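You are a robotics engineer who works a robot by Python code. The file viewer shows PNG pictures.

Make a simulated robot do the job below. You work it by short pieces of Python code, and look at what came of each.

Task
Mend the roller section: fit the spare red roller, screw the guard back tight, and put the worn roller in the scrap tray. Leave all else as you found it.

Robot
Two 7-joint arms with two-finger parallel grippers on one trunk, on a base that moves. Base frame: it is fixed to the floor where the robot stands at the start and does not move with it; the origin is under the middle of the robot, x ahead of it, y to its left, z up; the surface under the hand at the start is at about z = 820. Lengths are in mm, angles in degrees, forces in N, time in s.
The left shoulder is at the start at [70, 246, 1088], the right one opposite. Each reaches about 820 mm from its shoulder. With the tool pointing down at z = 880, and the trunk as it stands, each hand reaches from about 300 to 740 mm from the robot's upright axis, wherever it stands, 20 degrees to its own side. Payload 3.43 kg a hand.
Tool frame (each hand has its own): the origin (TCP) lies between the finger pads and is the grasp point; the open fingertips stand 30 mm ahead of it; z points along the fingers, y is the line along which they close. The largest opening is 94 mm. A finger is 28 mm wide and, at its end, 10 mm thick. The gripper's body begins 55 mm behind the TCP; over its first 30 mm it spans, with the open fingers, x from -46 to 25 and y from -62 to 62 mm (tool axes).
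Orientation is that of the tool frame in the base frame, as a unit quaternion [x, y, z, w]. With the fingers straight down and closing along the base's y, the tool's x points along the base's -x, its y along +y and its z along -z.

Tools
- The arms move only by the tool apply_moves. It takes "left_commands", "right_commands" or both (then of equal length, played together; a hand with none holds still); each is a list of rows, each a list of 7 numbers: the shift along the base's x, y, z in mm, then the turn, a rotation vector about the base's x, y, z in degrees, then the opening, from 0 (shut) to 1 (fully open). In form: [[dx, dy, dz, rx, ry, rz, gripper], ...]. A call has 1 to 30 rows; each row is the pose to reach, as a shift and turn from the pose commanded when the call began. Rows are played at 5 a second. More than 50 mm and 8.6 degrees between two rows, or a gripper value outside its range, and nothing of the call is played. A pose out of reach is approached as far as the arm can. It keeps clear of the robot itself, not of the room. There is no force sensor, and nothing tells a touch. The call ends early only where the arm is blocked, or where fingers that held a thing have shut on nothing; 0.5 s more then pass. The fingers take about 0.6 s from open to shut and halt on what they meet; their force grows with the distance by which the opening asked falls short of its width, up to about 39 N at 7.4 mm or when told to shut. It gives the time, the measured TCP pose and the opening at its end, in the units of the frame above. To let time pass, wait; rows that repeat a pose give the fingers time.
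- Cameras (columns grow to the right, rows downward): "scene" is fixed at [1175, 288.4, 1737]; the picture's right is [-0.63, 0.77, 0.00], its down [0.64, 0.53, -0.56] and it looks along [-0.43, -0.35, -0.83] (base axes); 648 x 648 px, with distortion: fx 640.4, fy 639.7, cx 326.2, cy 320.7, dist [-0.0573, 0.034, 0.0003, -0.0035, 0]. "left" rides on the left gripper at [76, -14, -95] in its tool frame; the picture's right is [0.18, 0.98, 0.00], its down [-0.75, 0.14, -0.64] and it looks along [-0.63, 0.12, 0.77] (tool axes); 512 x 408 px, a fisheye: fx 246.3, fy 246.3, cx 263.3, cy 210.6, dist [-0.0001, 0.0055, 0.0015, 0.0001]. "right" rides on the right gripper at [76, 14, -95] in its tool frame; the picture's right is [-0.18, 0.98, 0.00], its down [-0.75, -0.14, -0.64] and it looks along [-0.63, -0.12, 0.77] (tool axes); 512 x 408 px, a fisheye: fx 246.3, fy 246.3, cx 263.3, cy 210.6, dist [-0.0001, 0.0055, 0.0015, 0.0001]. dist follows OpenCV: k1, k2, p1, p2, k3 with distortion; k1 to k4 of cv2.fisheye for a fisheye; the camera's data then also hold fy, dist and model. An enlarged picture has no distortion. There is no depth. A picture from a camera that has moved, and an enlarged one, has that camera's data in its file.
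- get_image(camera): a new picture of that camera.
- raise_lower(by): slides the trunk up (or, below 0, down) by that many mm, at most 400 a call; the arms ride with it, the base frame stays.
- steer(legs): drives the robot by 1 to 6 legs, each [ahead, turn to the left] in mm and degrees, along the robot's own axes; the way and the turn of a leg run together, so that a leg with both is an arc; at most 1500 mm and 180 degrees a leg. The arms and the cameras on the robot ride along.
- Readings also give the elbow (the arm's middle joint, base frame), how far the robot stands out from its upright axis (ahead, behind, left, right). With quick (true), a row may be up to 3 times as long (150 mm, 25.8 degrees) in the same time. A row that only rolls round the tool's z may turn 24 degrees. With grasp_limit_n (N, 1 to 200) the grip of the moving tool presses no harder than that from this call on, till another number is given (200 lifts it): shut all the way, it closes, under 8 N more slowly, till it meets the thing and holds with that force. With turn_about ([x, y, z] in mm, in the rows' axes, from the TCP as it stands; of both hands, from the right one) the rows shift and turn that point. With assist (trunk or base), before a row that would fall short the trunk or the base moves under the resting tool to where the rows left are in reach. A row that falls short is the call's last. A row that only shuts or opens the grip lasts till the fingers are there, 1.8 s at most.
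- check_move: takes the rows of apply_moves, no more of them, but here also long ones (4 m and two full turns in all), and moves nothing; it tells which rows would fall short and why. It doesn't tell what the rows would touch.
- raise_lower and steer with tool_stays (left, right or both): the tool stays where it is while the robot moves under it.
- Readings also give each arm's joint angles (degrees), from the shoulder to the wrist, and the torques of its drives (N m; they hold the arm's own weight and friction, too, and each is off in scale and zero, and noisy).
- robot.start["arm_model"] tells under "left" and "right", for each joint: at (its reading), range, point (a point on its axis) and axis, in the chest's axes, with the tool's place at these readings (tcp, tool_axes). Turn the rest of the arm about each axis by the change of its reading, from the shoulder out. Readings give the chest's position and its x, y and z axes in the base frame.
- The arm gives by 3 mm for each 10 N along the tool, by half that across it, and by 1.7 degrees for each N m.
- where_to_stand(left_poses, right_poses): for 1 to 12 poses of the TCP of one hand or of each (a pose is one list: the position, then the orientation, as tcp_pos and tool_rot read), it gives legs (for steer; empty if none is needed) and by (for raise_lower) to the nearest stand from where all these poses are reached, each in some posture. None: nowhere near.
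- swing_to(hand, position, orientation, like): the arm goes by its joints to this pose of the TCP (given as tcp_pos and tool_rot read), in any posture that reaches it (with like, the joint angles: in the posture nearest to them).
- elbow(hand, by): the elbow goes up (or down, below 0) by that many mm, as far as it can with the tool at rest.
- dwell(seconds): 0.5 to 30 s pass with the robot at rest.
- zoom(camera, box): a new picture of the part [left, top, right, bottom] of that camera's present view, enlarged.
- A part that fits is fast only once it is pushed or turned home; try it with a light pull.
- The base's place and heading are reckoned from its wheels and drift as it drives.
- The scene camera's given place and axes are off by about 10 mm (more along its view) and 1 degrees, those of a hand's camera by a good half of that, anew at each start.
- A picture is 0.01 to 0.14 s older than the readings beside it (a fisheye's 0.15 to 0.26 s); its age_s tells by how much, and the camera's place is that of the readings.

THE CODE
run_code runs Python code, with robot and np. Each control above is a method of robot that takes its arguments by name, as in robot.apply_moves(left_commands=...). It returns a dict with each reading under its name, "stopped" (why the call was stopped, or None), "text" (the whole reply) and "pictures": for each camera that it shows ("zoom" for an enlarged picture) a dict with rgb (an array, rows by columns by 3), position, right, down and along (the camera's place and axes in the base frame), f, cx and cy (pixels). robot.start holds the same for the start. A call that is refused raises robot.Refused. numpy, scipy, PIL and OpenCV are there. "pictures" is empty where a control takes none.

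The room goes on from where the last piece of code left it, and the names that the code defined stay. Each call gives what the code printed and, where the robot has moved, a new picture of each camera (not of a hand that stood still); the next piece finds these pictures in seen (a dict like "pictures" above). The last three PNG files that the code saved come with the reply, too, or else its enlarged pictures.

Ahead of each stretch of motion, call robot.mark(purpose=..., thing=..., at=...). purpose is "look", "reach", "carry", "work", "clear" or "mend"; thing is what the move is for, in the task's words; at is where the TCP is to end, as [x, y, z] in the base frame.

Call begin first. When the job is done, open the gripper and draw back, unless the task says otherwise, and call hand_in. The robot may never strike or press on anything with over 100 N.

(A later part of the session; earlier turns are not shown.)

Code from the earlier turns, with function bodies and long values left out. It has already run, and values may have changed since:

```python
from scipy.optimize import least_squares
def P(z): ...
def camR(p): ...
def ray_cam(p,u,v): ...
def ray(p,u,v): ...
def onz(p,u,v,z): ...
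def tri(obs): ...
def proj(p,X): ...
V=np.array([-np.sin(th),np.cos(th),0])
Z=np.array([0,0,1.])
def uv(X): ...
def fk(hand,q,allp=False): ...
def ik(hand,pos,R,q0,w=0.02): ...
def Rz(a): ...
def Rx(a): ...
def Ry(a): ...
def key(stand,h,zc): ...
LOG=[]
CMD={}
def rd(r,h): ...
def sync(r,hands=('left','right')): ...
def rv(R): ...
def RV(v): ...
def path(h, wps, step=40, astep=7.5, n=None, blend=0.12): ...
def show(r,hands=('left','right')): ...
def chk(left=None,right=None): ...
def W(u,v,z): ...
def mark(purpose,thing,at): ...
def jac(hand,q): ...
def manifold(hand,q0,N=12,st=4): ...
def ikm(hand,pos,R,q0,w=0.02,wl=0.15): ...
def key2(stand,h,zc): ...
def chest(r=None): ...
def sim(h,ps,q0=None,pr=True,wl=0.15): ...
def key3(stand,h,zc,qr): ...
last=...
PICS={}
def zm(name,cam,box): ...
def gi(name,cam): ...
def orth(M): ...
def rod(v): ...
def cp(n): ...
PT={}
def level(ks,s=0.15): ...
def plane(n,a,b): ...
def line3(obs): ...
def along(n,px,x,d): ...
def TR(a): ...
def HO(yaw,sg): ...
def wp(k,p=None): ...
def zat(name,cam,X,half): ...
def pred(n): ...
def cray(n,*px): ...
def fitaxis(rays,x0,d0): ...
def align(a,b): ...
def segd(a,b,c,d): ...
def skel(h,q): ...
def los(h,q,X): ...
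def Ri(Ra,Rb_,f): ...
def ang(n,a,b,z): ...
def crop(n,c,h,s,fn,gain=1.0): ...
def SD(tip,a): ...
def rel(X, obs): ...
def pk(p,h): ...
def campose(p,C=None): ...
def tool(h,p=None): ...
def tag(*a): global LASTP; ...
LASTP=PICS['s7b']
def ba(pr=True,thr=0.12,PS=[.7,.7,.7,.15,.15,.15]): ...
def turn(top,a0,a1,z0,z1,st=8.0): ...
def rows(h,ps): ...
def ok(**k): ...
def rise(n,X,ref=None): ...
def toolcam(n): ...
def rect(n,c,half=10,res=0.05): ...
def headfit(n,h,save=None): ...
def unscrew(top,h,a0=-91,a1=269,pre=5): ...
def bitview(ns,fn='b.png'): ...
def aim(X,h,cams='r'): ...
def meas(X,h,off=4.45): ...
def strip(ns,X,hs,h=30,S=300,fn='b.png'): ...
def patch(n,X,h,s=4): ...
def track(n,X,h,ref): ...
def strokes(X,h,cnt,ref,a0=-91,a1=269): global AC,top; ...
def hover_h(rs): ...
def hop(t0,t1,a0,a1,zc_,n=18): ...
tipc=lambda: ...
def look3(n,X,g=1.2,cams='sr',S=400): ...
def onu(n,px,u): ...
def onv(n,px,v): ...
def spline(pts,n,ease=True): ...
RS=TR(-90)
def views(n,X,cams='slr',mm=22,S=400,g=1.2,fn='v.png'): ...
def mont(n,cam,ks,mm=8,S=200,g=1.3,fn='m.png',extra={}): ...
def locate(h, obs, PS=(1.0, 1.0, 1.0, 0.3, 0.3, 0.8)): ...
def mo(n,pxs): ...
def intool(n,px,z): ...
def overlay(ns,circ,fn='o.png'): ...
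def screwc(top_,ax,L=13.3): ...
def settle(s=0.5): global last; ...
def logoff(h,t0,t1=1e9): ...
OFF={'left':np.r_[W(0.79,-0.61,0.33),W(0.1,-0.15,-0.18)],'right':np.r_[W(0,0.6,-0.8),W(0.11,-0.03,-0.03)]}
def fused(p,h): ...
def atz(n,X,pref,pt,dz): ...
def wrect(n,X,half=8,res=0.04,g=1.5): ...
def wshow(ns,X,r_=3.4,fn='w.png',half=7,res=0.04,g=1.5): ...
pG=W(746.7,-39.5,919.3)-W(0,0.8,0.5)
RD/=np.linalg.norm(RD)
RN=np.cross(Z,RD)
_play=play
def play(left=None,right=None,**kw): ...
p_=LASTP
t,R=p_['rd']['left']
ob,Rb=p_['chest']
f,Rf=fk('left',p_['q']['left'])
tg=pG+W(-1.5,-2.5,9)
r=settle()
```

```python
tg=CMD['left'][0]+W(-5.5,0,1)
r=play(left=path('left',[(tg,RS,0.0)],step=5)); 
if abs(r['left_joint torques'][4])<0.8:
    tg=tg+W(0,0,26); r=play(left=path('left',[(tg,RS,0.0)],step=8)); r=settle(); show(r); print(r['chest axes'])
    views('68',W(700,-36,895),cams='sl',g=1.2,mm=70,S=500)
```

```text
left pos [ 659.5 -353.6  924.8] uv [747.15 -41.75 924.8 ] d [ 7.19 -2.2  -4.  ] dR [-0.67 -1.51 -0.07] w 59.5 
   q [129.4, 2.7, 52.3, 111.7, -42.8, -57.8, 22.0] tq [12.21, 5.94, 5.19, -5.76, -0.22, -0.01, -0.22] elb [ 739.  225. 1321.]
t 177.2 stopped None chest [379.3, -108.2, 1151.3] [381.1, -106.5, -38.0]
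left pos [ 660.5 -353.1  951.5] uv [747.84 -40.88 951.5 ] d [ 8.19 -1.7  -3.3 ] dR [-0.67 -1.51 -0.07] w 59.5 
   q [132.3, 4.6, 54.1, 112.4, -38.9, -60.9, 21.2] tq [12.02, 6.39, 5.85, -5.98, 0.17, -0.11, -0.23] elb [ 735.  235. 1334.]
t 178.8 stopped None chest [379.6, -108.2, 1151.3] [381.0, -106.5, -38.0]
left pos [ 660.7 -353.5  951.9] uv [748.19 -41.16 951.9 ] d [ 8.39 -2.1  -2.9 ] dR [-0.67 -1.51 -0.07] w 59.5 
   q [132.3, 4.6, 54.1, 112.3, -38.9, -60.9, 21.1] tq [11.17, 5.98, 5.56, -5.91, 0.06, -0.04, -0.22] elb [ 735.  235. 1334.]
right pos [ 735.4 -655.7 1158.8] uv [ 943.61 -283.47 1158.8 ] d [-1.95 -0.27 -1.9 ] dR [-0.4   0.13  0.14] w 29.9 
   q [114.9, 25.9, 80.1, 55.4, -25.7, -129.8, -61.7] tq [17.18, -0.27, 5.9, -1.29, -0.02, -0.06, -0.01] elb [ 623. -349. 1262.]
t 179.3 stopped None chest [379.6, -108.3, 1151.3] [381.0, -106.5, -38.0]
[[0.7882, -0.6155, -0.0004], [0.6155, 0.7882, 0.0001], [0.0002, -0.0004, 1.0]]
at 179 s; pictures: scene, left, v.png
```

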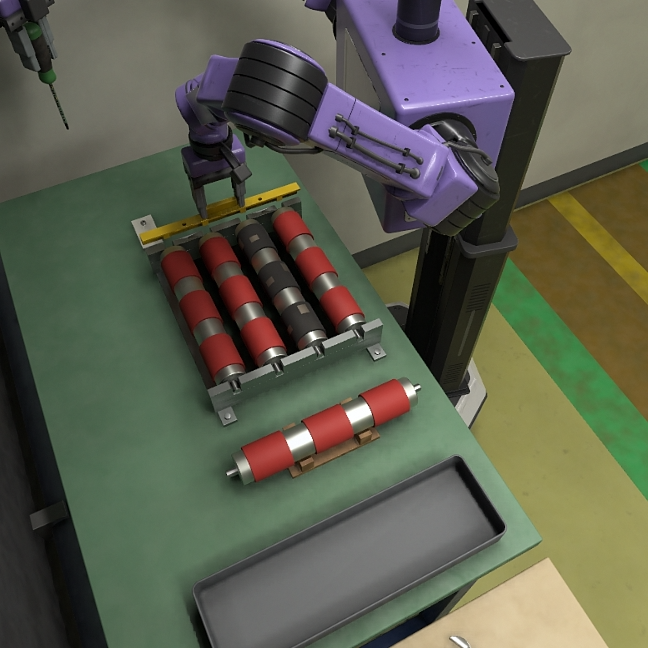

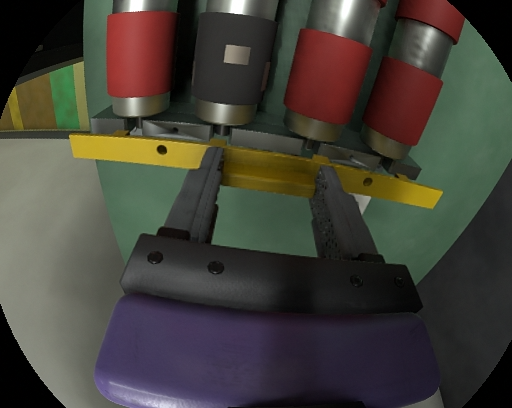

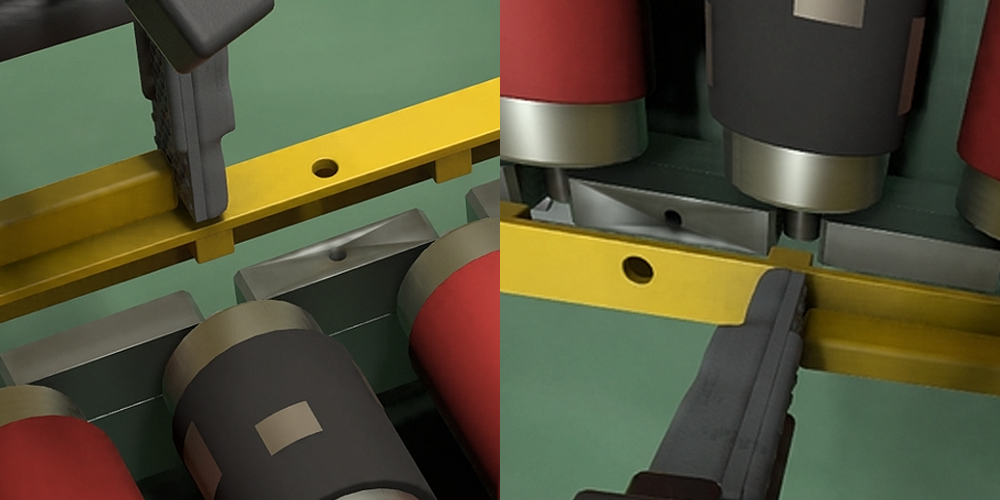

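```python
p_=LASTP; t,R=p_['rd']['left']; ob,Rb=p_['chest']; f,Rf=fk('left',p_['q']['left']); t,R=(0.6*t+0.4*(Rb@f+ob)),orth(R+Rb@Rf)
CMD['left'][0],CMD['left'][1]=t-OFF['left'][:3],rod(-OFF['left'][3:])@R
PT['tA']=np.r_[PT['sA'][:2],881.0]; PT['tB']=np.r_[PT['sB'][:2],881.0]; PT['r_ni']=W(596.5,-29.5,881); PT['r_fi']=W(896.8,-28.4,881)
mont('m68','left',['r_ni','tA','tB','r_fi'],g=1.3); mont('n68','scene',['L:b1','L:b3','L:b4','r_ni','tA','r_fi'],g=1.5,fn='n.png'); zm('l68w','left',[60,100,260,200])
```

```text
at 179 s; pictures: m.png, n.png
```

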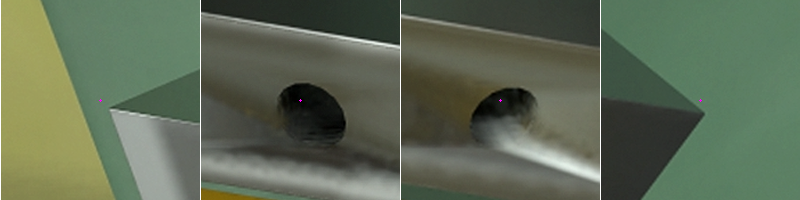

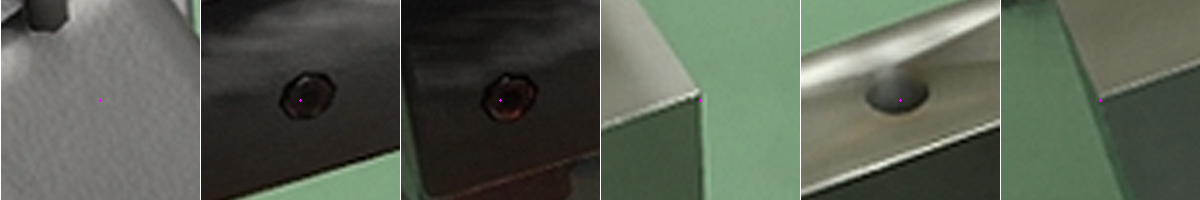

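```python
zm('l68x','left',[290,120,450,230]); zat('s68x','scene',W(660,-36,900),54)
```

```text
at 179 s; pictures: 549_zoom.png, 551_zoom.png
```

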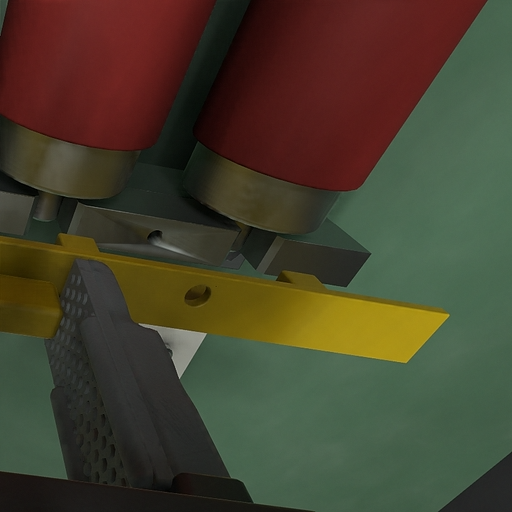

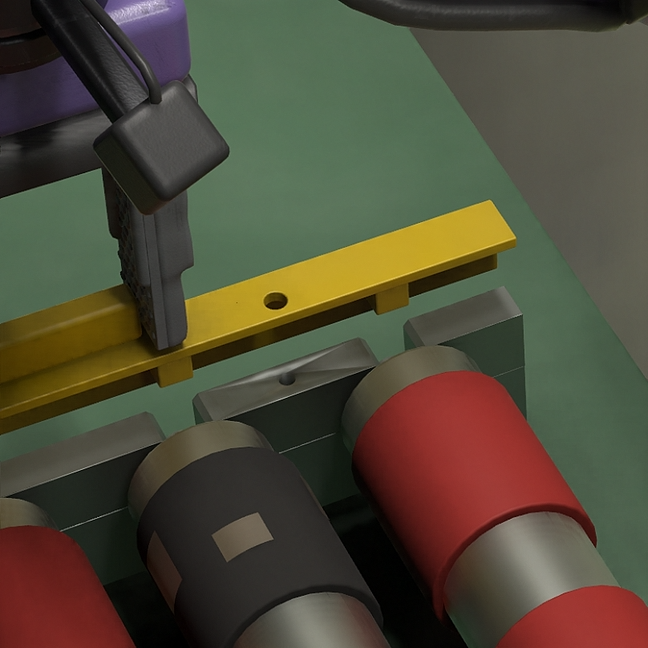

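```python
t,R=locate('left',mo('m68',[(109,109),(311,114),(504,116),(705,114)])+mo('n68',[None,(307,96),(509,97)]))
mont('g68','left',['a','b','c','d','e','f'],extra=dict(zip('abcdef',[t+R@RS.T@(PT[k]-pG-W(0,.8,.5)) for k in ('g_ni','g_no','g_fi','g_fo','hA','hB')])),g=1.2)
```

```text
corr [-0.54  0.55 -0.38  0.4  -0.16  0.08] res mm [0.16 0.21 0.21 0.14 0.15 0.08]
true-cmd uv [ 0.07 -0.34 -0.05] rot uv [ 0.53 -0.13 -0.1 ] at tips [ 0.13 -0.07 -0.04]
Traceback (most recent call last):
  File "code96", line 3, in <module>
    mont('g68','left',['a','b','c','d','e','f'],extra=dict(zip('abcdef',[t+R@RS.T@(PT[k]-pG-W(0,.8,.5)) for k in ('g_ni','g_no','g_fi','g_fo','hA','hB')])),g=1.2)
    ~~~~^^^^^^^^^^^^^^^^^^^^^^^^^^^^^^^^^^^^^^^^^^^^^^^^^^^^^^^^^^^^^^^^^^^^^^^^^^^^^^^^^^^^^^^^^^^^^^^^^^^^^^^^^^^^^^^^^^^^^^^^^^^^^^^^^^^^^^^^^^^^^^^^^^^^^^^^^^
  File "code67", line 8, in mont
    q=dict(PICS[nm]); q['f']*=s; q['cx']=s*q['cx']+M[0,2]+S*(len(ims)-1); q['cy']=s*q['cy']+M[1,2]; PICS[nm]=q; MON[n].append((nm,k,X if k[1]!=':' else None))
                                                                                                                                         ~^^^
IndexError: string index out of range
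at 179 s; pictures: 553_zoom.png
```

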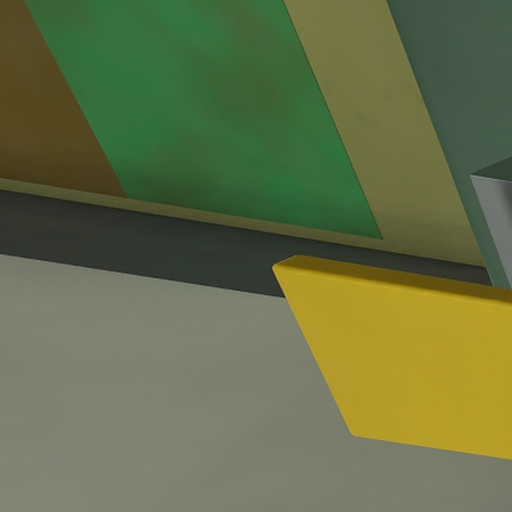

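```python
GK=['g_ni','g_no','g_fi','g_fo','hA','hB']
mont('g68','left',GK,extra={k:t+R@RS.T@(PT[k]-pG-W(0,.8,.5)) for k in GK},g=1.2)
```

```text
at 179 s; pictures: m.png
```

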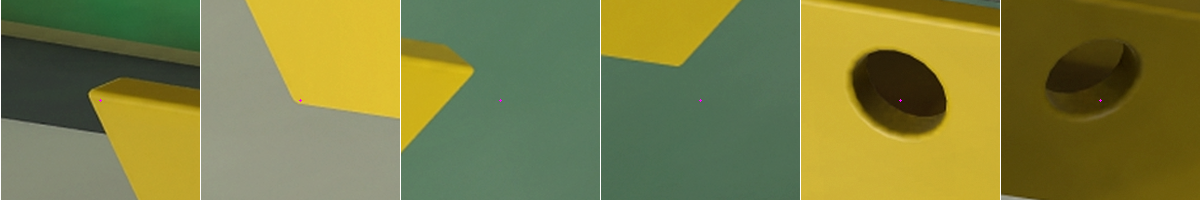

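```python
GC=W(746.7,-38,885)
def rigid(obs,c,x0=np.zeros(6),PS=(50,50,50,3,10,10)):
    def f(e):
        res=[(e-x0)/PS]
        for n,X,px in obs:
            p=PICS[n]; tt,RR_=campose(p); q=(c+e[:3]+rod(e[3:])@(X-c)-tt)@RR_; d=np.linalg.norm(q); res.append((q/d-ray_cam(p,*px))*d/0.3)
        return np.concatenate(res)
    r=least_squares(f,x0); print('shift uv',uv(r.x[:3]),'rot uv',uv(r.x[3:]),'res',np.linalg.norm(r.fun[6:].reshape(-1,3),axis=1)*0.3); return r.x
ob_=[('g68'+k,PT[k],px) for k,px in zip(GK,[(88,92),(295,103),(475,70),(680,67),(897,95),(1093,80)])]
e=rigid(ob_+[('s68x',PT['g_ni'],(516,238)),('s68x',PT['g_no'],(491,200)),('s68x',PT['hA'],(275.5,301))],GC,np.r_[0,0,32,0,0,0.])
Rg_=rod(e[3:]); cg=GC+e[:3]
def ing(n,px,v):
    o,d=ray(cp(n),*px); o=GC+Rg_.T@(o-cg); d=Rg_.T@d; return uv(o+d*(v-o@V)/(d@V))
print('tooth',[ing('s68x',px,-29.8) for px in ((378,314),(409,304),(161,387),(192,376),(376,294),(516,247))]); print('skirt',ing('s68x',(497,267),-44.3))
GH=(R.T@(cg-t),R.T@Rg_)   # guard in hand
ob65=[('m65'+k,PT[k],px) for k,px in zip(GK,[(116,98),(323,107),(497,111),(699,106),(912,108),(1105,108)])]
locate('left',ob65)
print('table',[onu('l2a',px,897.4) for px in ((381,203),(393,177))],[onu('s6a',px,897.4) for px in ((410,443),(413,456))])
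```

```text
shift uv [ 0.83 -0.48 31.21] rot uv [-0.12 -0.88  0.07] res [0.58 0.39 0.08 0.16 0.13 0.1  0.11 0.28 0.37]
tooth [array([643.6 , -29.8 , 872.28]), array([633.12, -29.8 , 872.15]), array([715.63, -29.8 , 871.95]), array([705.46, -29.8 , 872.24]), array([643.83, -29.8 , 880.89]), array([596.4 , -29.8 , 881.15])]
skirt [596.72 -44.3  860.12]
corr [-0.44  0.92  0.38  0.03  0.04  0.11] res mm [0.49 0.37 0.15 0.19 0.24 0.1 ]
true-cmd uv [  0.15   0.26 -32.06] rot uv [ 0.22  1.58 -0.1 ] at tips [ -0.68   0.37 -32.07]
table [array([897.4 , -97.73, 827.3 ]), array([897.4 , -95.85, 821.37])] [array([897.4 , -92.81, 832.29]), array([ 897.4 , -103.09,  815.23])]
at 179 s; pictures: none, as the robot has not moved
```

```python
print(onv('m59b_nl',(160,73),-98.1),onv('m59b_nl',(160,110),-98.1),onv('m59b_fl',(250,57),-97.9),onv('m59b_fl',(250,96),-97.9))
ZT=819.5
def guard_pose(Rg,ref_home,ref_world):
    # commanded left pose that puts the guard (turned by Rg from home) with its point ref_home at ref_world
    Rt=Rg@GH[1].T; c=ref_world+Rg@(GC-ref_home); tt=c-Rt@GH[0]
    return tt-ERR[:3],rod(-ERR[3:])@Rt
ERR=np.r_[W(0.07,-0.34,-0.05),W(0.53,-0.13,-0.1)]
foot=W(746.7,-43.8,860.1); Rlay=RV(-RD*39.0)
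pD,RDn=guard_pose(Rlay,foot,W(735,-265,ZT+0.3)); print(uv(pD),uv(pD+RDn@[80,-18,-105]))
p0,R0=CMD['left'][:2]
Pp,s=spline([p0,p0+W(-3,-55,0),pD+W(0,8,24),pD+3*Z],12)
pl=[(p,Ri(R0,RDn,float(np.clip((si-0.1)/0.8,0,1))),0.0) for p,si in zip(Pp,s)]
qs=sim('left',pl[2::3]); print(los('left',qs[-1],pD)); chk(left=pl)
for p,R_,g in pl: print('foot',uv(p+R_@GH[0]+R_@GH[1]@(foot-GC)).round(),'cam',uv(p+R_@[80,-18,-105]).round())
```

```text
[860.98 -98.1  819.42] [861.26 -98.1  827.08] [892.89 -97.9  819.47] [891.93 -97.9  827.49]
[ 734.49 -223.94  864.53] [714.89 -95.87 895.57]
[744. -81. 952.] [130.   1.  56. 107. -40. -58.  21.] 0.0 el [ 737.  215. 1324.]
[ 740. -148.  939.] [125.  -2.  56. 104. -52. -40.  22.] 0.0 el [ 744.  196. 1304.]
[ 735. -206.  901.] [115.  -6.  55.  99. -84. -22.  38.] 0.0 el [ 760.  172. 1254.]
[ 734. -224.  868.] [ 104.   -6.   56.   95. -103.  -22.   48.] 0.0 el [ 775.  170. 1204.]
[40, 37, 18, 2]
every row is in reach
foot [747. -54. 891.] cam [ 725.   31. 1056.]
foot [747. -68. 891.] cam [ 725.   17. 1056.]
foot [746. -90. 892.] cam [ 724.    7. 1050.]
foot [ 744. -115.  893.] cam [ 723.   -5. 1042.]
foot [ 742. -142.  890.] cam [ 721.  -20. 1029.]
foot [ 740. -172.  884.] cam [ 719.  -37. 1011.]
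foot [ 738. -200.  875.] cam [718. -54. 989.]
foot [ 736. -224.  864.] cam [716. -69. 965.]
foot [ 735. -244.  853.] cam [715. -81. 941.]
foot [ 735. -257.  844.] cam [715. -88. 920.]
foot [ 735. -262.  832.] cam [715. -93. 908.]
foot [ 735. -265.  823.] cam [715. -96. 899.]
at 179 s; pictures: scene
```

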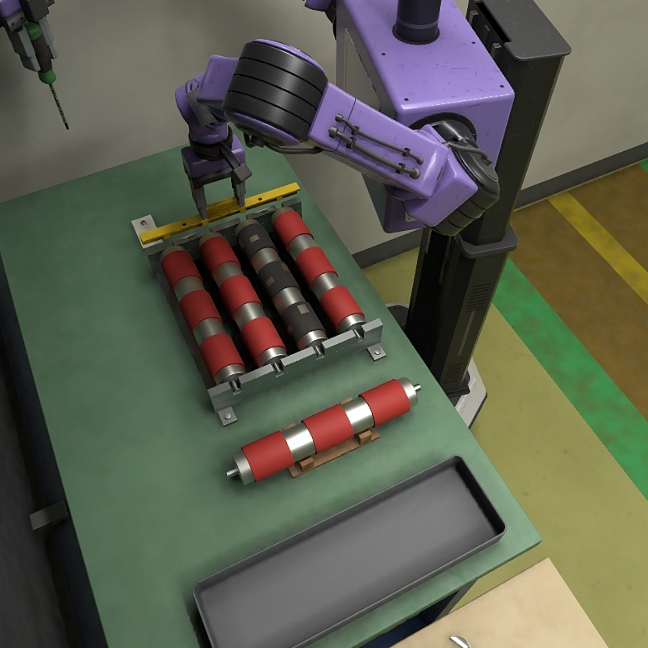

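```python
pD,RDn=guard_pose(Rlay,foot,W(735,-275,ZT+0.2))
Pp,s=spline([p0,p0+W(-3,-55,0),pD+W(0,8,26),pD+3*Z],12)
pl=[(p,Ri(R0,RDn,float(np.clip((si-0.1)/0.8,0,1))),0.0) for p,si in zip(Pp,s)]+[(pD,RDn,0.0)]
if ok(left=pl):
    mark('carry','guard',pD); r=play(left=pl); r=settle(); print(r['left_joint torques'])
    zm('l70','left',[50,90,460,250]); zat('r70','right',W(800,-270,830),70)
```

```text
every row is in reach
left pos [ 567.5 -524.   866.1] uv [ 735.78 -235.07  866.1 ] d [ 0.7  -1.57  1.67] dR [ 0.24 -0.19  0.29] w 59.5 
   q [97.8, -5.0, 60.7, 91.7, -100.9, -28.8, 43.7] tq [12.75, 2.63, 8.53, -3.38, -0.12, 0.53, -0.19] elb [ 780.  173. 1175.]
t 182.7 stopped None chest [379.8, -108.0, 1151.9] [381.0, -106.5, -38.0]
[13.28, 3.03, 8.73, -3.12, -0.09, 0.41, -0.15]
at 183 s; pictures: scene, left, 566_zoom.png, 568_zoom.png
```

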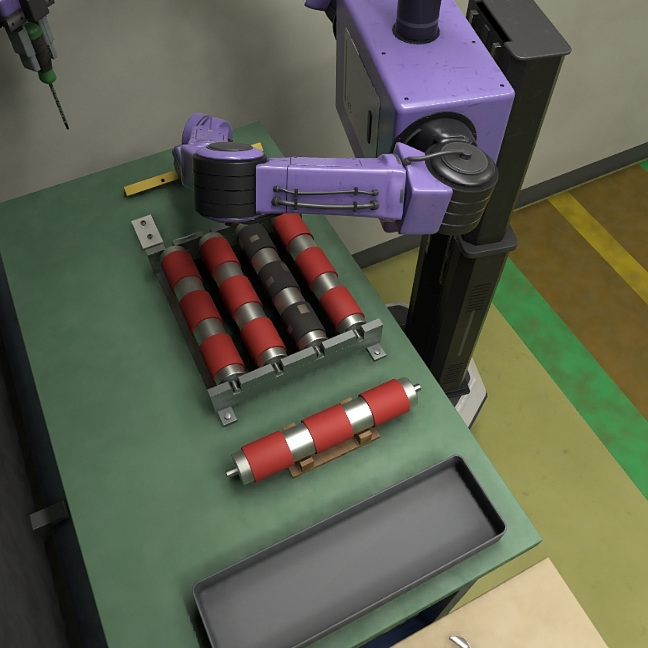

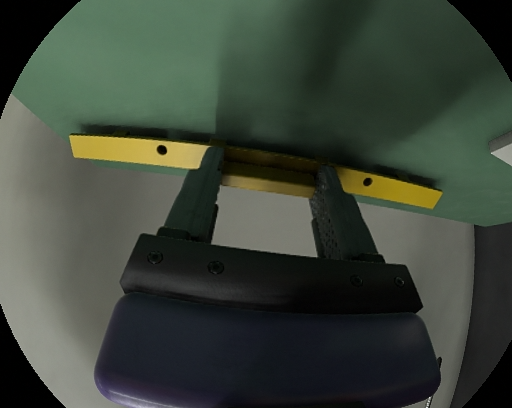

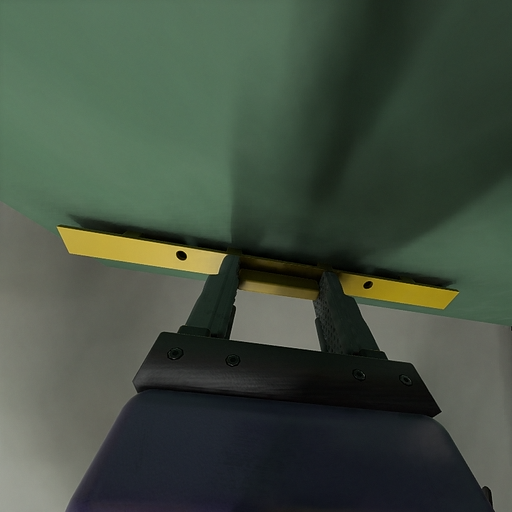

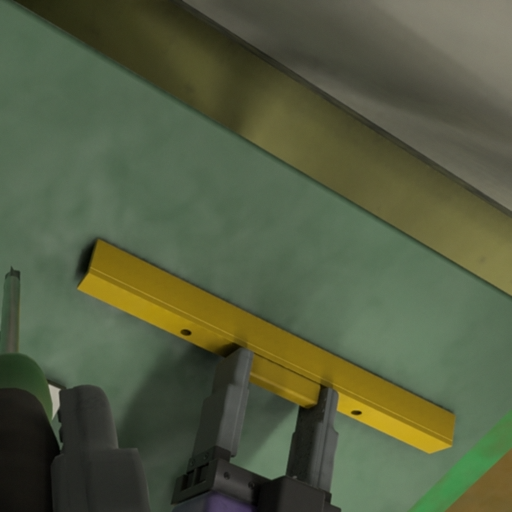

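```python
WR=W(709.5,121.5,863.5); RSc=rod(-ERR[3:])@Rz(0.3)@RS
pH=WR+Z*(28+30+9); pD2=pD-1.0*Z
Pp,s=spline([pD2,pD2-RDn[:,2]*30+12*Z,W(722,-70,955),pH+W(0,-22,14),pH],15)
pl=[(pD2,RDn,0.0),(pD2,RDn,0.8)]+[(p,Ri(RDn,RSc,float(np.clip((si-0.05)/0.6,0,1))),float(np.interp(si,[0.3,0.9],[0.8,0.665]))) for p,si in zip(Pp,s)]
for p,R_,g in pl[2:11]: print('tips',uv(p+R_@[14,0,30]).round(),'cam',uv(p+R_@[100,-18,-130]).round())
qs=sim('left',pl[4::4]); print(los('left',qs[-1],WR))
if ok(left=pl):
    mark('reach','worn roller',pH); r=play(left=pl); settle()
    zm('l71','left',[130,40,400,250]); zat('r71','right',W(800,-270,830),70)
```

```text
tips [ 735. -237.  844.] cam [714. -70. 914.]
tips [ 735. -227.  860.] cam [714. -62. 935.]
tips [ 734. -211.  874.] cam [714. -51. 960.]
tips [ 732. -187.  888.] cam [712. -34. 986.]
tips [ 730. -155.  902.] cam [ 710.  -12. 1013.]
tips [ 727. -119.  914.] cam [ 707.   14. 1038.]
tips [723. -80. 922.] cam [ 704.   40. 1058.]
tips [721. -43. 923.] cam [ 702.   63. 1071.]
tips [717.  -5. 924.] cam [ 699.   85. 1081.]
[ 734. -206.  906.] [104.  -0.  64.  98. -86. -37.  38.] 0.0 el [ 784.  196. 1211.]
[723. -87. 954.] [118.  11.  66. 114. -58. -61.  34.] 0.0 el [ 775.  258. 1275.]
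[712.  47. 951.] [127.  26.  58. 132. -53. -70.  34.] 0.0 el [ 758.  340. 1301.]
[710. 121. 931.] [129.  42.  48. 143. -62. -70.  31.] 0.0 el [ 739.  415. 1284.]
[76, 76, 84, 23]
every row is in reach
left pos [ 695.2 -190.3  930.8] uv [710.49 121.33 930.8 ] d [ 0.83 -0.57  0.3 ] dR [-0.18 -0.46 -0.15] w 61.6 
   q [131.1, 40.2, 47.3, 143.1, -62.3, -68.4, 30.8] tq [8.84, -0.05, 5.21, -2.63, 0.2, -0.11, -0.18] elb [ 739.  410. 1291.]
t 187.2 stopped None chest [380.1, -107.5, 1151.7] [381.0, -106.5, -38.0]
at 188 s; pictures: scene, left, 573_zoom.png, 575_zoom.png
```

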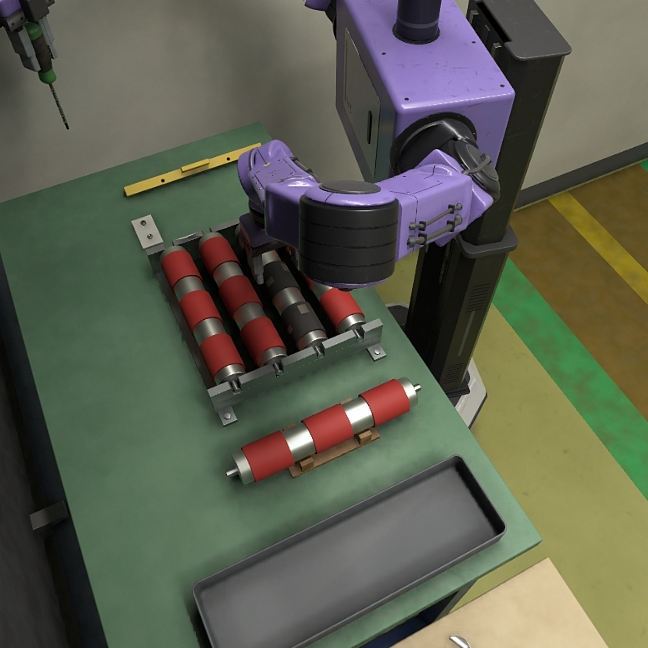

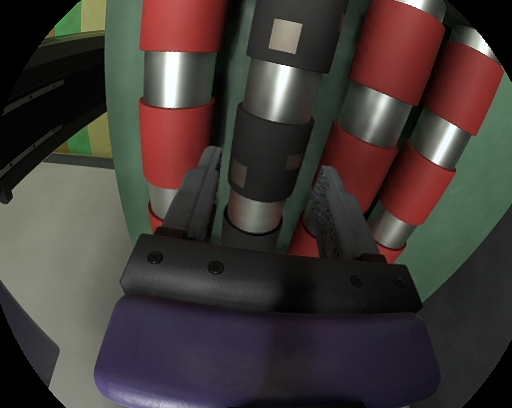

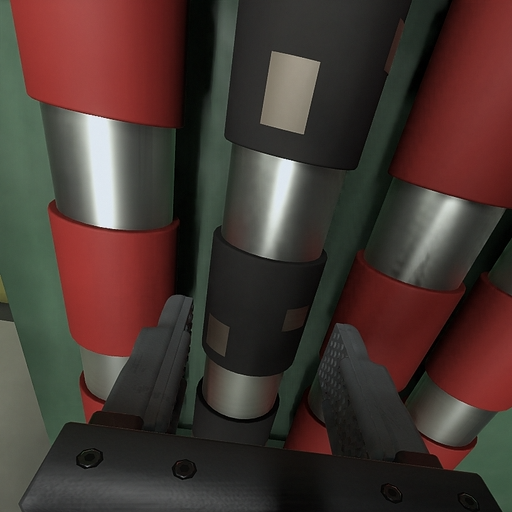

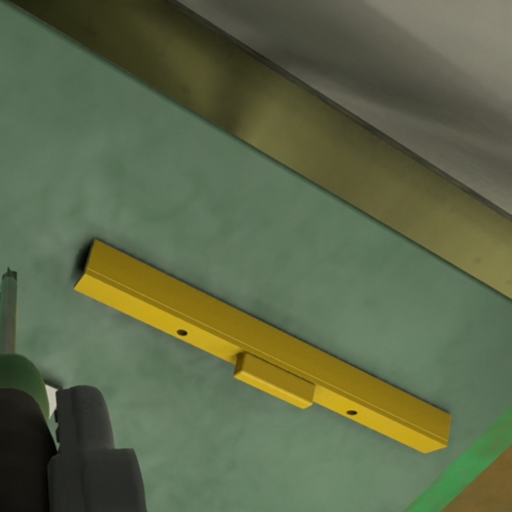

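```python
def edge_off(n,px,c,ax):
    o,d=ray(cp(n),*px); nn=np.cross(ax,d); nn/=np.linalg.norm(nn); return (o-c)@nn
RAX=RN.copy()
for nm,du,pxs in (('worn',0,[(238,0),(224,138),(213,238),(202,350),(411,0),(358,168),(327,259),(295,364)]),('steel',0,[(232,143),(221,226),(344,171),(323,250)]),('r1',-72.1,[(27,92),(48,212),(188,0),(183,125),(179,228)]),('r3',72.1,[(392,175),(355,258),(463,290)])):
    print(nm,np.array([edge_off('l71',px,WR+RD*du,RAX) for px in pxs]))
print([uv(onz(cp('l71'),*px,891.5)) for px in ((291,160),(275,260),(252,376))])
print(uv(tool('left',PICS['l71'])[0]))
```

```text
worn [ 27.46  27.14  27.2   26.54 -28.59 -29.28 -28.8  -30.11]
steel [ 23.72  24.13 -24.19 -25.7 ]
r1 [ 27.52  27.76 -27.75 -27.96 -28.25]
r3 [ 24.61  26.93 -27.57]
[array([707.63, 188.24, 891.5 ]), array([710.16, 152.98, 891.5 ]), array([712.3 ,  90.34, 891.5 ])]
[710.23 120.97 930.84]
at 188 s; pictures: none, as the robot has not moved
```

```python
pW_=CMD['left'][0]+W(0.1,0.5,-44.5)
pl=path('left',[(pW_,RSc,0.665)],step=13)
if ok(left=pl):
    mark('reach','worn roller',pW_); r=play(left=pl)
    if not r['stopped'] and abs(r['left_tcp_pos'][2]-pW_[2])<3:
        r=play(left=[(pW_,RSc,0.0)],grasp_limit_n=200); zm('l72','left',[130,0,400,250]); gi('l72f','left')
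```

```text
every row is in reach
left pos [ 696.2 -190.7  887.3] uv [711.56 121.39 887.3 ] d [ 1.52 -1.38  1.3 ] dR [-0.06 -0.65 -0.15] w 61.6 
   q [124.1, 36.9, 43.8, 141.3, -73.6, -64.0, 34.3] tq [8.79, 1.04, 5.01, -2.02, 0.05, 0.05, -0.2] elb [ 757.  391. 1273.]
t 189.3 stopped None chest [379.8, -108.0, 1152.1] [381.0, -106.5, -38.0]
left pos [ 696.3 -190.6  887.2] uv [711.61 121.53 887.2 ] d [ 1.62 -1.28  1.2 ] dR [-0.06 -0.65 -0.15] w 55.2 
   q [124.0, 37.0, 43.8, 141.3, -73.6, -63.9, 34.2] tq [9.2, 1.61, 5.19, -2.11, -0.28, 0.1, -0.34] elb [ 758.  394. 1270.]
t 190.2 stopped None chest [379.7, -107.9, 1152.1] [381.0, -106.5, -38.0]
at 190 s; pictures: scene, left, 580_zoom.png
```

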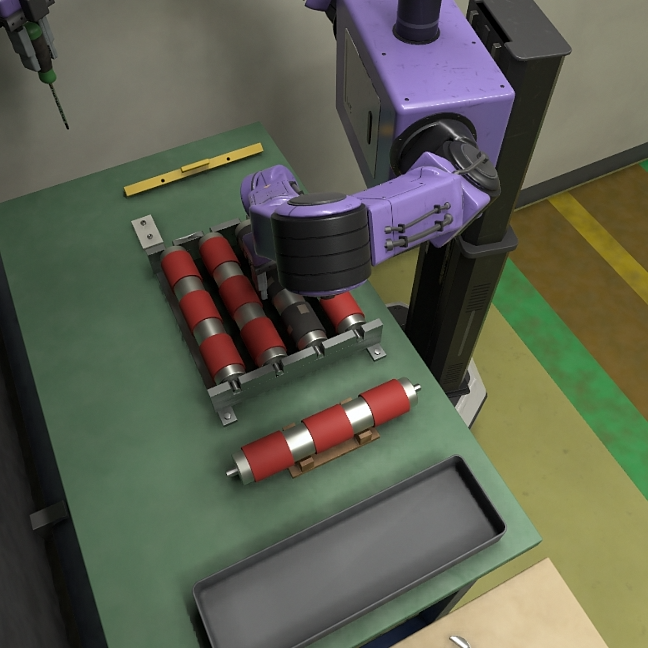

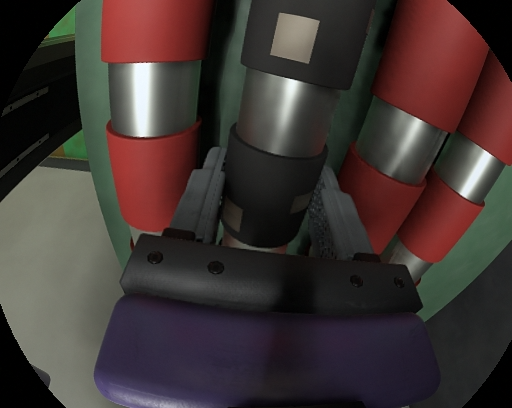

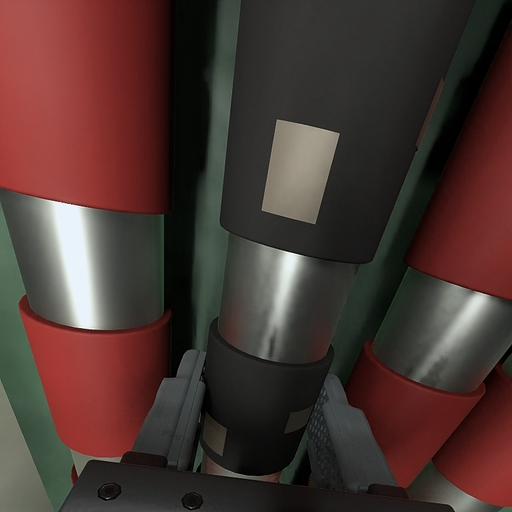

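```python
zm('s73','scene',[180,430,520,648]); zm('s74','scene',[215,365,430,500])
X,e=tri([(cp('r4d'),368,431),(cp('za'),183,179)]); print('rim',uv(X),e)
X,e=tri([(cp('r4d'),406,293),(cp('za'),90,19),(cp('zb'),128,309)]); print('spare near axle end',uv(X),e)
```

```text
rim [602.05 527.99 865.78] [0.11 0.11]
spare near axle end [592.58 400.61 858.92] [1.92 1.59 1.18]
at 190 s; pictures: 583_zoom.png, 584_zoom.png
```

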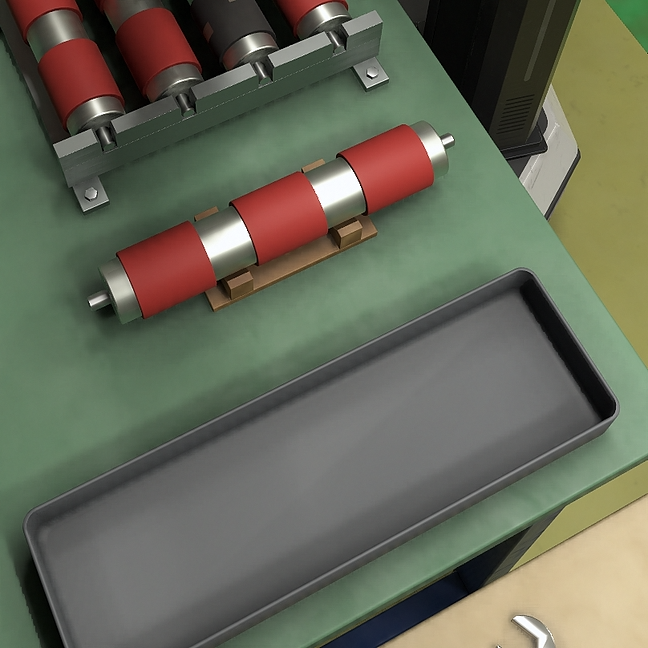

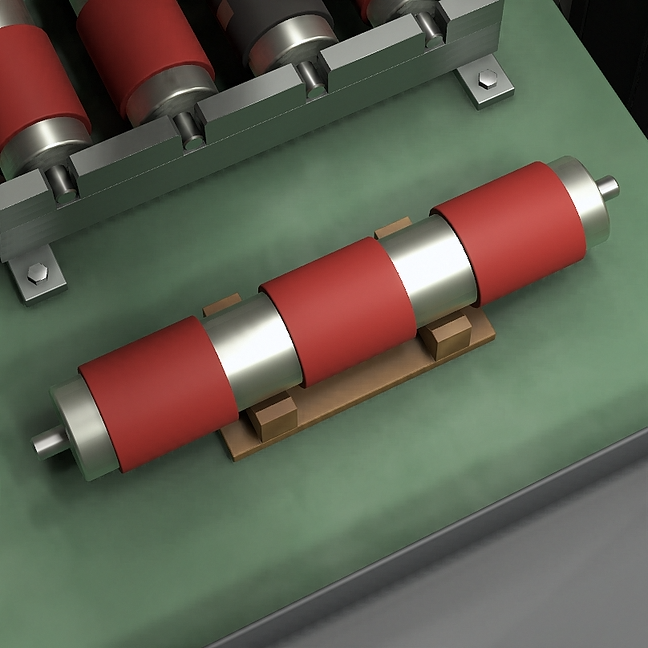

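```python
for px in ((60,495),(480,283),(250,622),(590,433),(545,295),(608,392),(30,550),(62,640)): print(px,uv(onz(cp('s73'),*px,862)))
for z_ in (852,856,860):
    a=onz(cp('s74'),36,449,z_); b=onz(cp('s74'),615,184,z_); print(z_,uv(a),uv(b),np.linalg.norm(a-b))
    c=(a+b)/2; ax=(a-b)/np.linalg.norm(a-b); print([round(edge_off('s74',px,c,ax),1) for px in ((140,340),(185,443),(315,260),(360,361),(490,182),(535,282))])
RT=Rz(90)@RSc; pT=W(795,585,822.5+28+23.5+0.5)
Pp,s=spline([pW_+45*Z,pW_+W(6,3,72),W(815,290,975),W(805,540,955),pT+W(0,-3,40),pT+4*Z],22)
pl=[(pW_+W(-0.6,0,z),RSc,0.0) for z in (3,10,20,32,45)]+[(p,Ri(RSc,RT,float(np.clip((i-3)/13,0,1))),0.0) for i,p in enumerate(Pp)]
qs=sim('left',pl[4::3]); chk(left=pl); print(np.linalg.norm(np.diff(Pp,axis=0),axis=1))
```

```text
(60, 495) [985.82 525.84 862.  ]
(480, 283) [637.86 521.63 862.  ]
(250, 622) [900.33 657.3  862.  ]
(590, 433) [626.42 654.35 862.  ]
(545, 295) [597.85 552.08 862.  ]
(608, 392) [597.52 635.54 862.  ]
(30, 550) [1016.84  550.64  862.  ]
(62, 640) [1016.43  612.32  862.  ]
852 [916.15 400.09 852.  ] [587.96 398.15 852.  ] 328.19673203238347
[np.float64(-27.4), np.float64(27.5), np.float64(-28.1), np.float64(27.4), np.float64(-27.9), np.float64(28.6)]
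856 [916.25 401.74 856.  ] [589.52 399.81 856.  ] 326.7346871075497
[np.float64(-27.3), np.float64(27.4), np.float64(-28.0), np.float64(27.3), np.float64(-27.7), np.float64(28.5)]
860 [916.35 403.39 860.  ] [591.08 401.47 860.  ] 325.2726421827158
[np.float64(-27.2), np.float64(27.3), np.float64(-27.9), np.float64(27.2), np.float64(-27.6), np.float64(28.4)]
[709. 122. 931.] [131.  41.  47. 143. -62. -69.  31.] 0.0 el [ 737.  413. 1288.]
[722. 130. 961.] [135.  46.  49. 142. -54. -74.  26.] 0.0 el [ 720.  436. 1293.]
[766. 188. 971.] [143.  60.  39. 140. -52. -83.  28.] 0.0 el [ 680.  497. 1265.]
[814. 285. 975.] [ 146.   87.   36.  134.  -52. -108.   39.] 0.0 el [ 616.  559. 1167.]
[822. 385. 972.] [ 137.  107.   50.  129.  -50. -128.   50.] 0.0 el [ 548.  570. 1093.]
[813. 490. 963.] [ 128.  118.   63.  121.  -53. -132.   53.] 0.0 el [ 495.  566. 1072.]
[799. 564. 942.] [ 128.  124.   65.  112.  -58. -131.   52.] 0.0 el [ 471.  558. 1055.]
[795. 585. 891.] [ 133.  129.   57.  108.  -69. -125.   42.] 0.0 el [ 464.  547. 1030.]
every row is in reach
[13.89  9.28 16.46 24.65 32.09 37.1  38.16 34.22 30.64 33.97 36.1  36.6  35.45 32.8  28.95 24.34 26.46 24.61 17.08 15.48 12.26]
at 190 s; pictures: scene
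```

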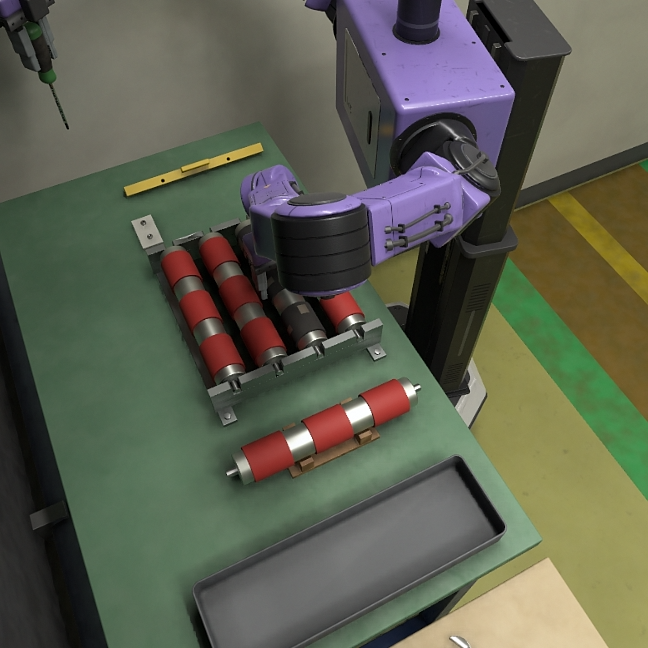

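```python
pT=W(803,589,822.5+28+23.5+0.5)
mark('carry','worn roller',pT)
r=play(left=[(pW_+W(-0.6,0,z),RSc,0.0) for z in (3,10,20,32,45,55)])
zm('l75','left',[130,0,400,250]); zm('s75','scene',[200,200,380,380])
```

```text
left pos [ 695.4 -190.6  941.3] uv [710.8  121.15 941.3 ] d [ 1.27 -1.53  0.3 ] dR [ 0.1  -0.69 -0.31] w 55.2 
   q [132.3, 41.0, 48.4, 143.5, -59.7, -70.0, 30.5] tq [9.41, 1.38, 6.49, -3.7, 0.2, -0.08, -0.19] elb [ 735.  413. 1298.]
t 191.9 stopped None chest [379.9, -107.9, 1152.3] [381.0, -106.5, -38.0]
at 192 s; pictures: scene, left, 588_zoom.png, 589_zoom.png
```

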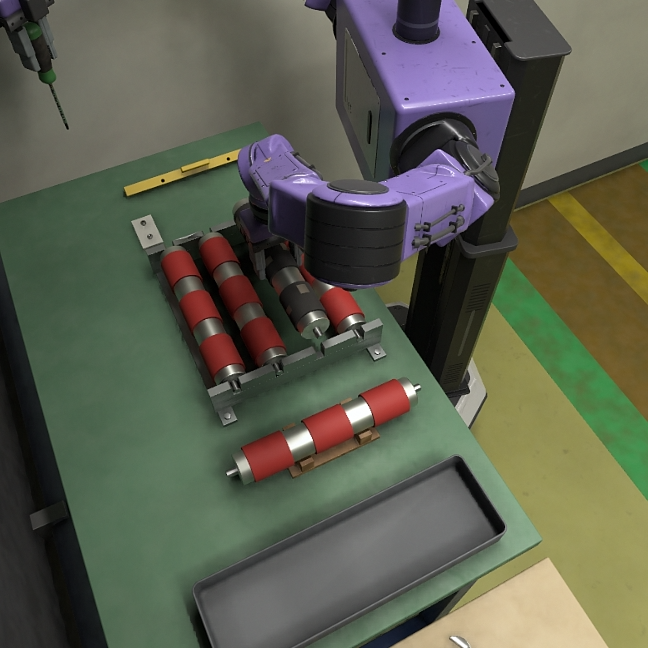

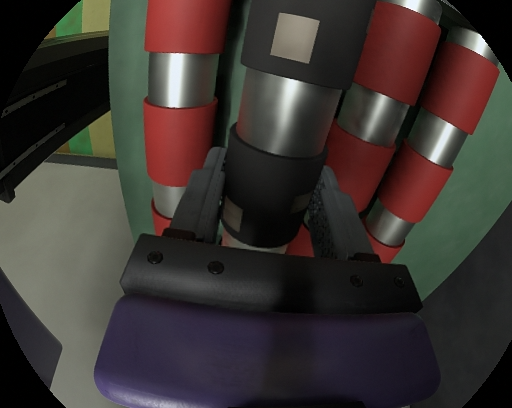

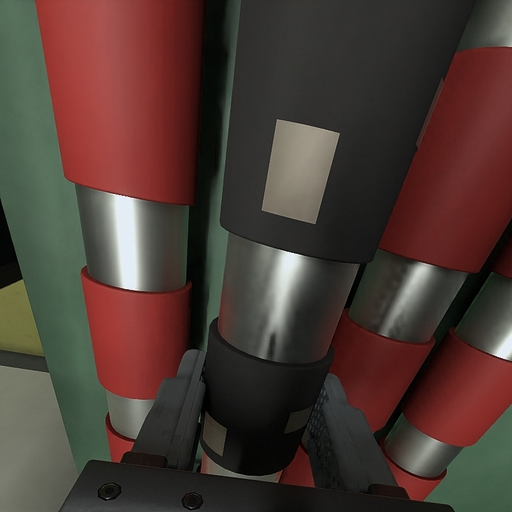

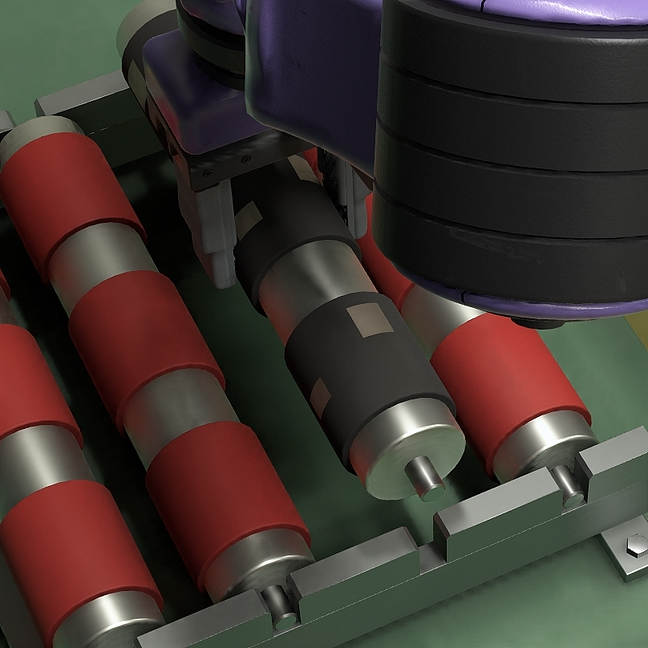

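```python
p0=CMD['left'][0]
Pp,s=spline([p0,pW_+W(10,8,78),W(815,290,975),W(808,540,955),pT+W(0,-3,40),pT+5*Z],22)
pl=[(p,Ri(RSc,RT,float(np.clip((i-2)/14,0,1))),0.0) for i,p in enumerate(Pp)]+[(pT+Z,RT,0.0),(pT-1.5*Z,RT,0.0)]
if ok(left=pl):
    mark('carry','worn roller',pT); r=play(left=pl)
    zm('s76','scene',[180,380,520,648])
```

```text
every row is in reach
left pos [977.5 192.  874.5] uv [804.77 587.12 874.5 ] d [ 0.81 -2.45  1.5 ] dR [ 0.36 -0.05  0.12] w 55.2 
   q [142.9, 131.7, 51.5, 105.8, -73.4, -129.6, 42.4] tq [1.68, -11.32, 7.89, 2.52, 0.43, -0.03, -0.09] elb [ 477.  534. 1000.]
t 197.0 stopped None chest [382.2, -109.4, 1151.7] [381.0, -106.5, -38.0]
at 197 s; pictures: scene, left, 593_zoom.png
```

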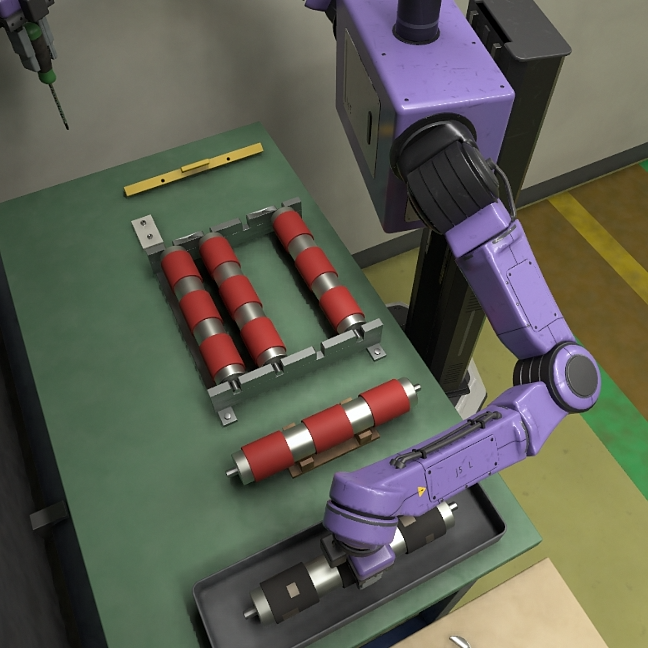

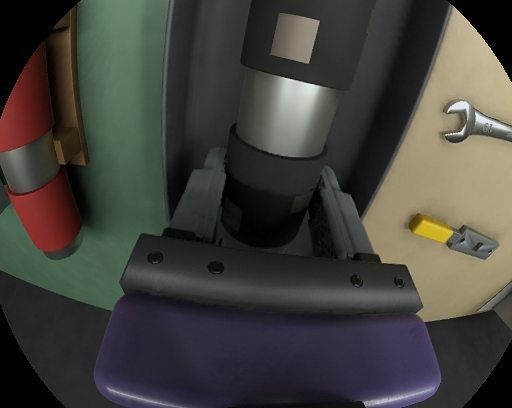

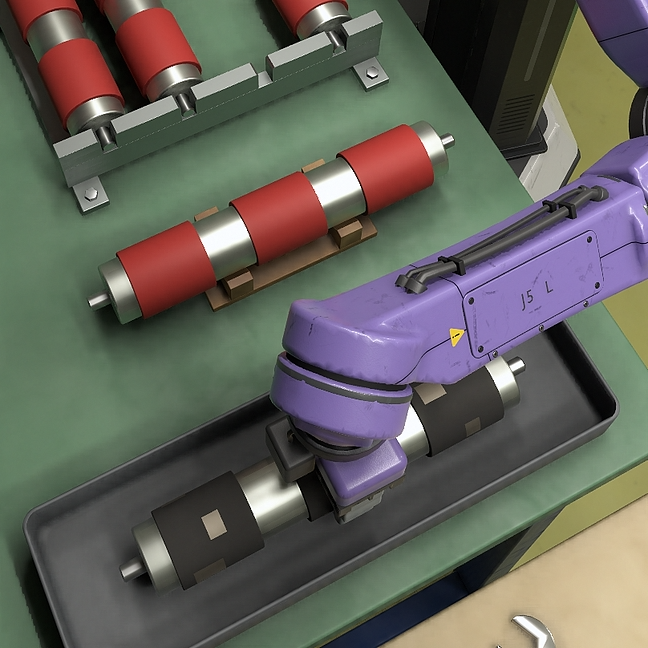

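```python
SP=W(753.2,401.6,858); pH=SP+67*Z; p0=CMD['left'][0]
Pp,s=spline([p0,p0+W(-1,-3,45),W(782,490,945),pH+W(3,12,8),pH],11)
pl=[(p0,RT,0.72)]+[(p,RT,0.76) for p in Pp]
for p in Pp: print(uv(p-30*Z).round(),end='')
if ok(left=pl):
    mark('reach','spare red roller',pH); r=play(left=pl); settle()
    zm('l77','left',[130,0,400,250])
```

```text
[803. 589. 857.][803. 588. 877.][802. 584. 891.][798. 567. 902.][792. 535. 910.][785. 501. 915.][777. 473. 914.][768. 448. 911.][760. 426. 907.][755. 411. 902.][753. 402. 895.]every row is in reach
left pos [851.2  44.1 926.7] uv [752.81 399.7  926.7 ] d [-1.15 -1.56  1.7 ] dR [0.49 0.04 0.12] w 71.4 
   q [126.2, 125.9, 54.9, 141.4, -60.2, -129.2, 80.0] tq [1.15, -3.93, 5.74, 0.78, 0.11, 0.08, -0.27] elb [ 460.  555. 1050.]
t 199.9 stopped None chest [380.2, -107.8, 1152.7] [381.0, -106.5, -38.0]
at 200 s; pictures: scene, left, 598_zoom.png
```

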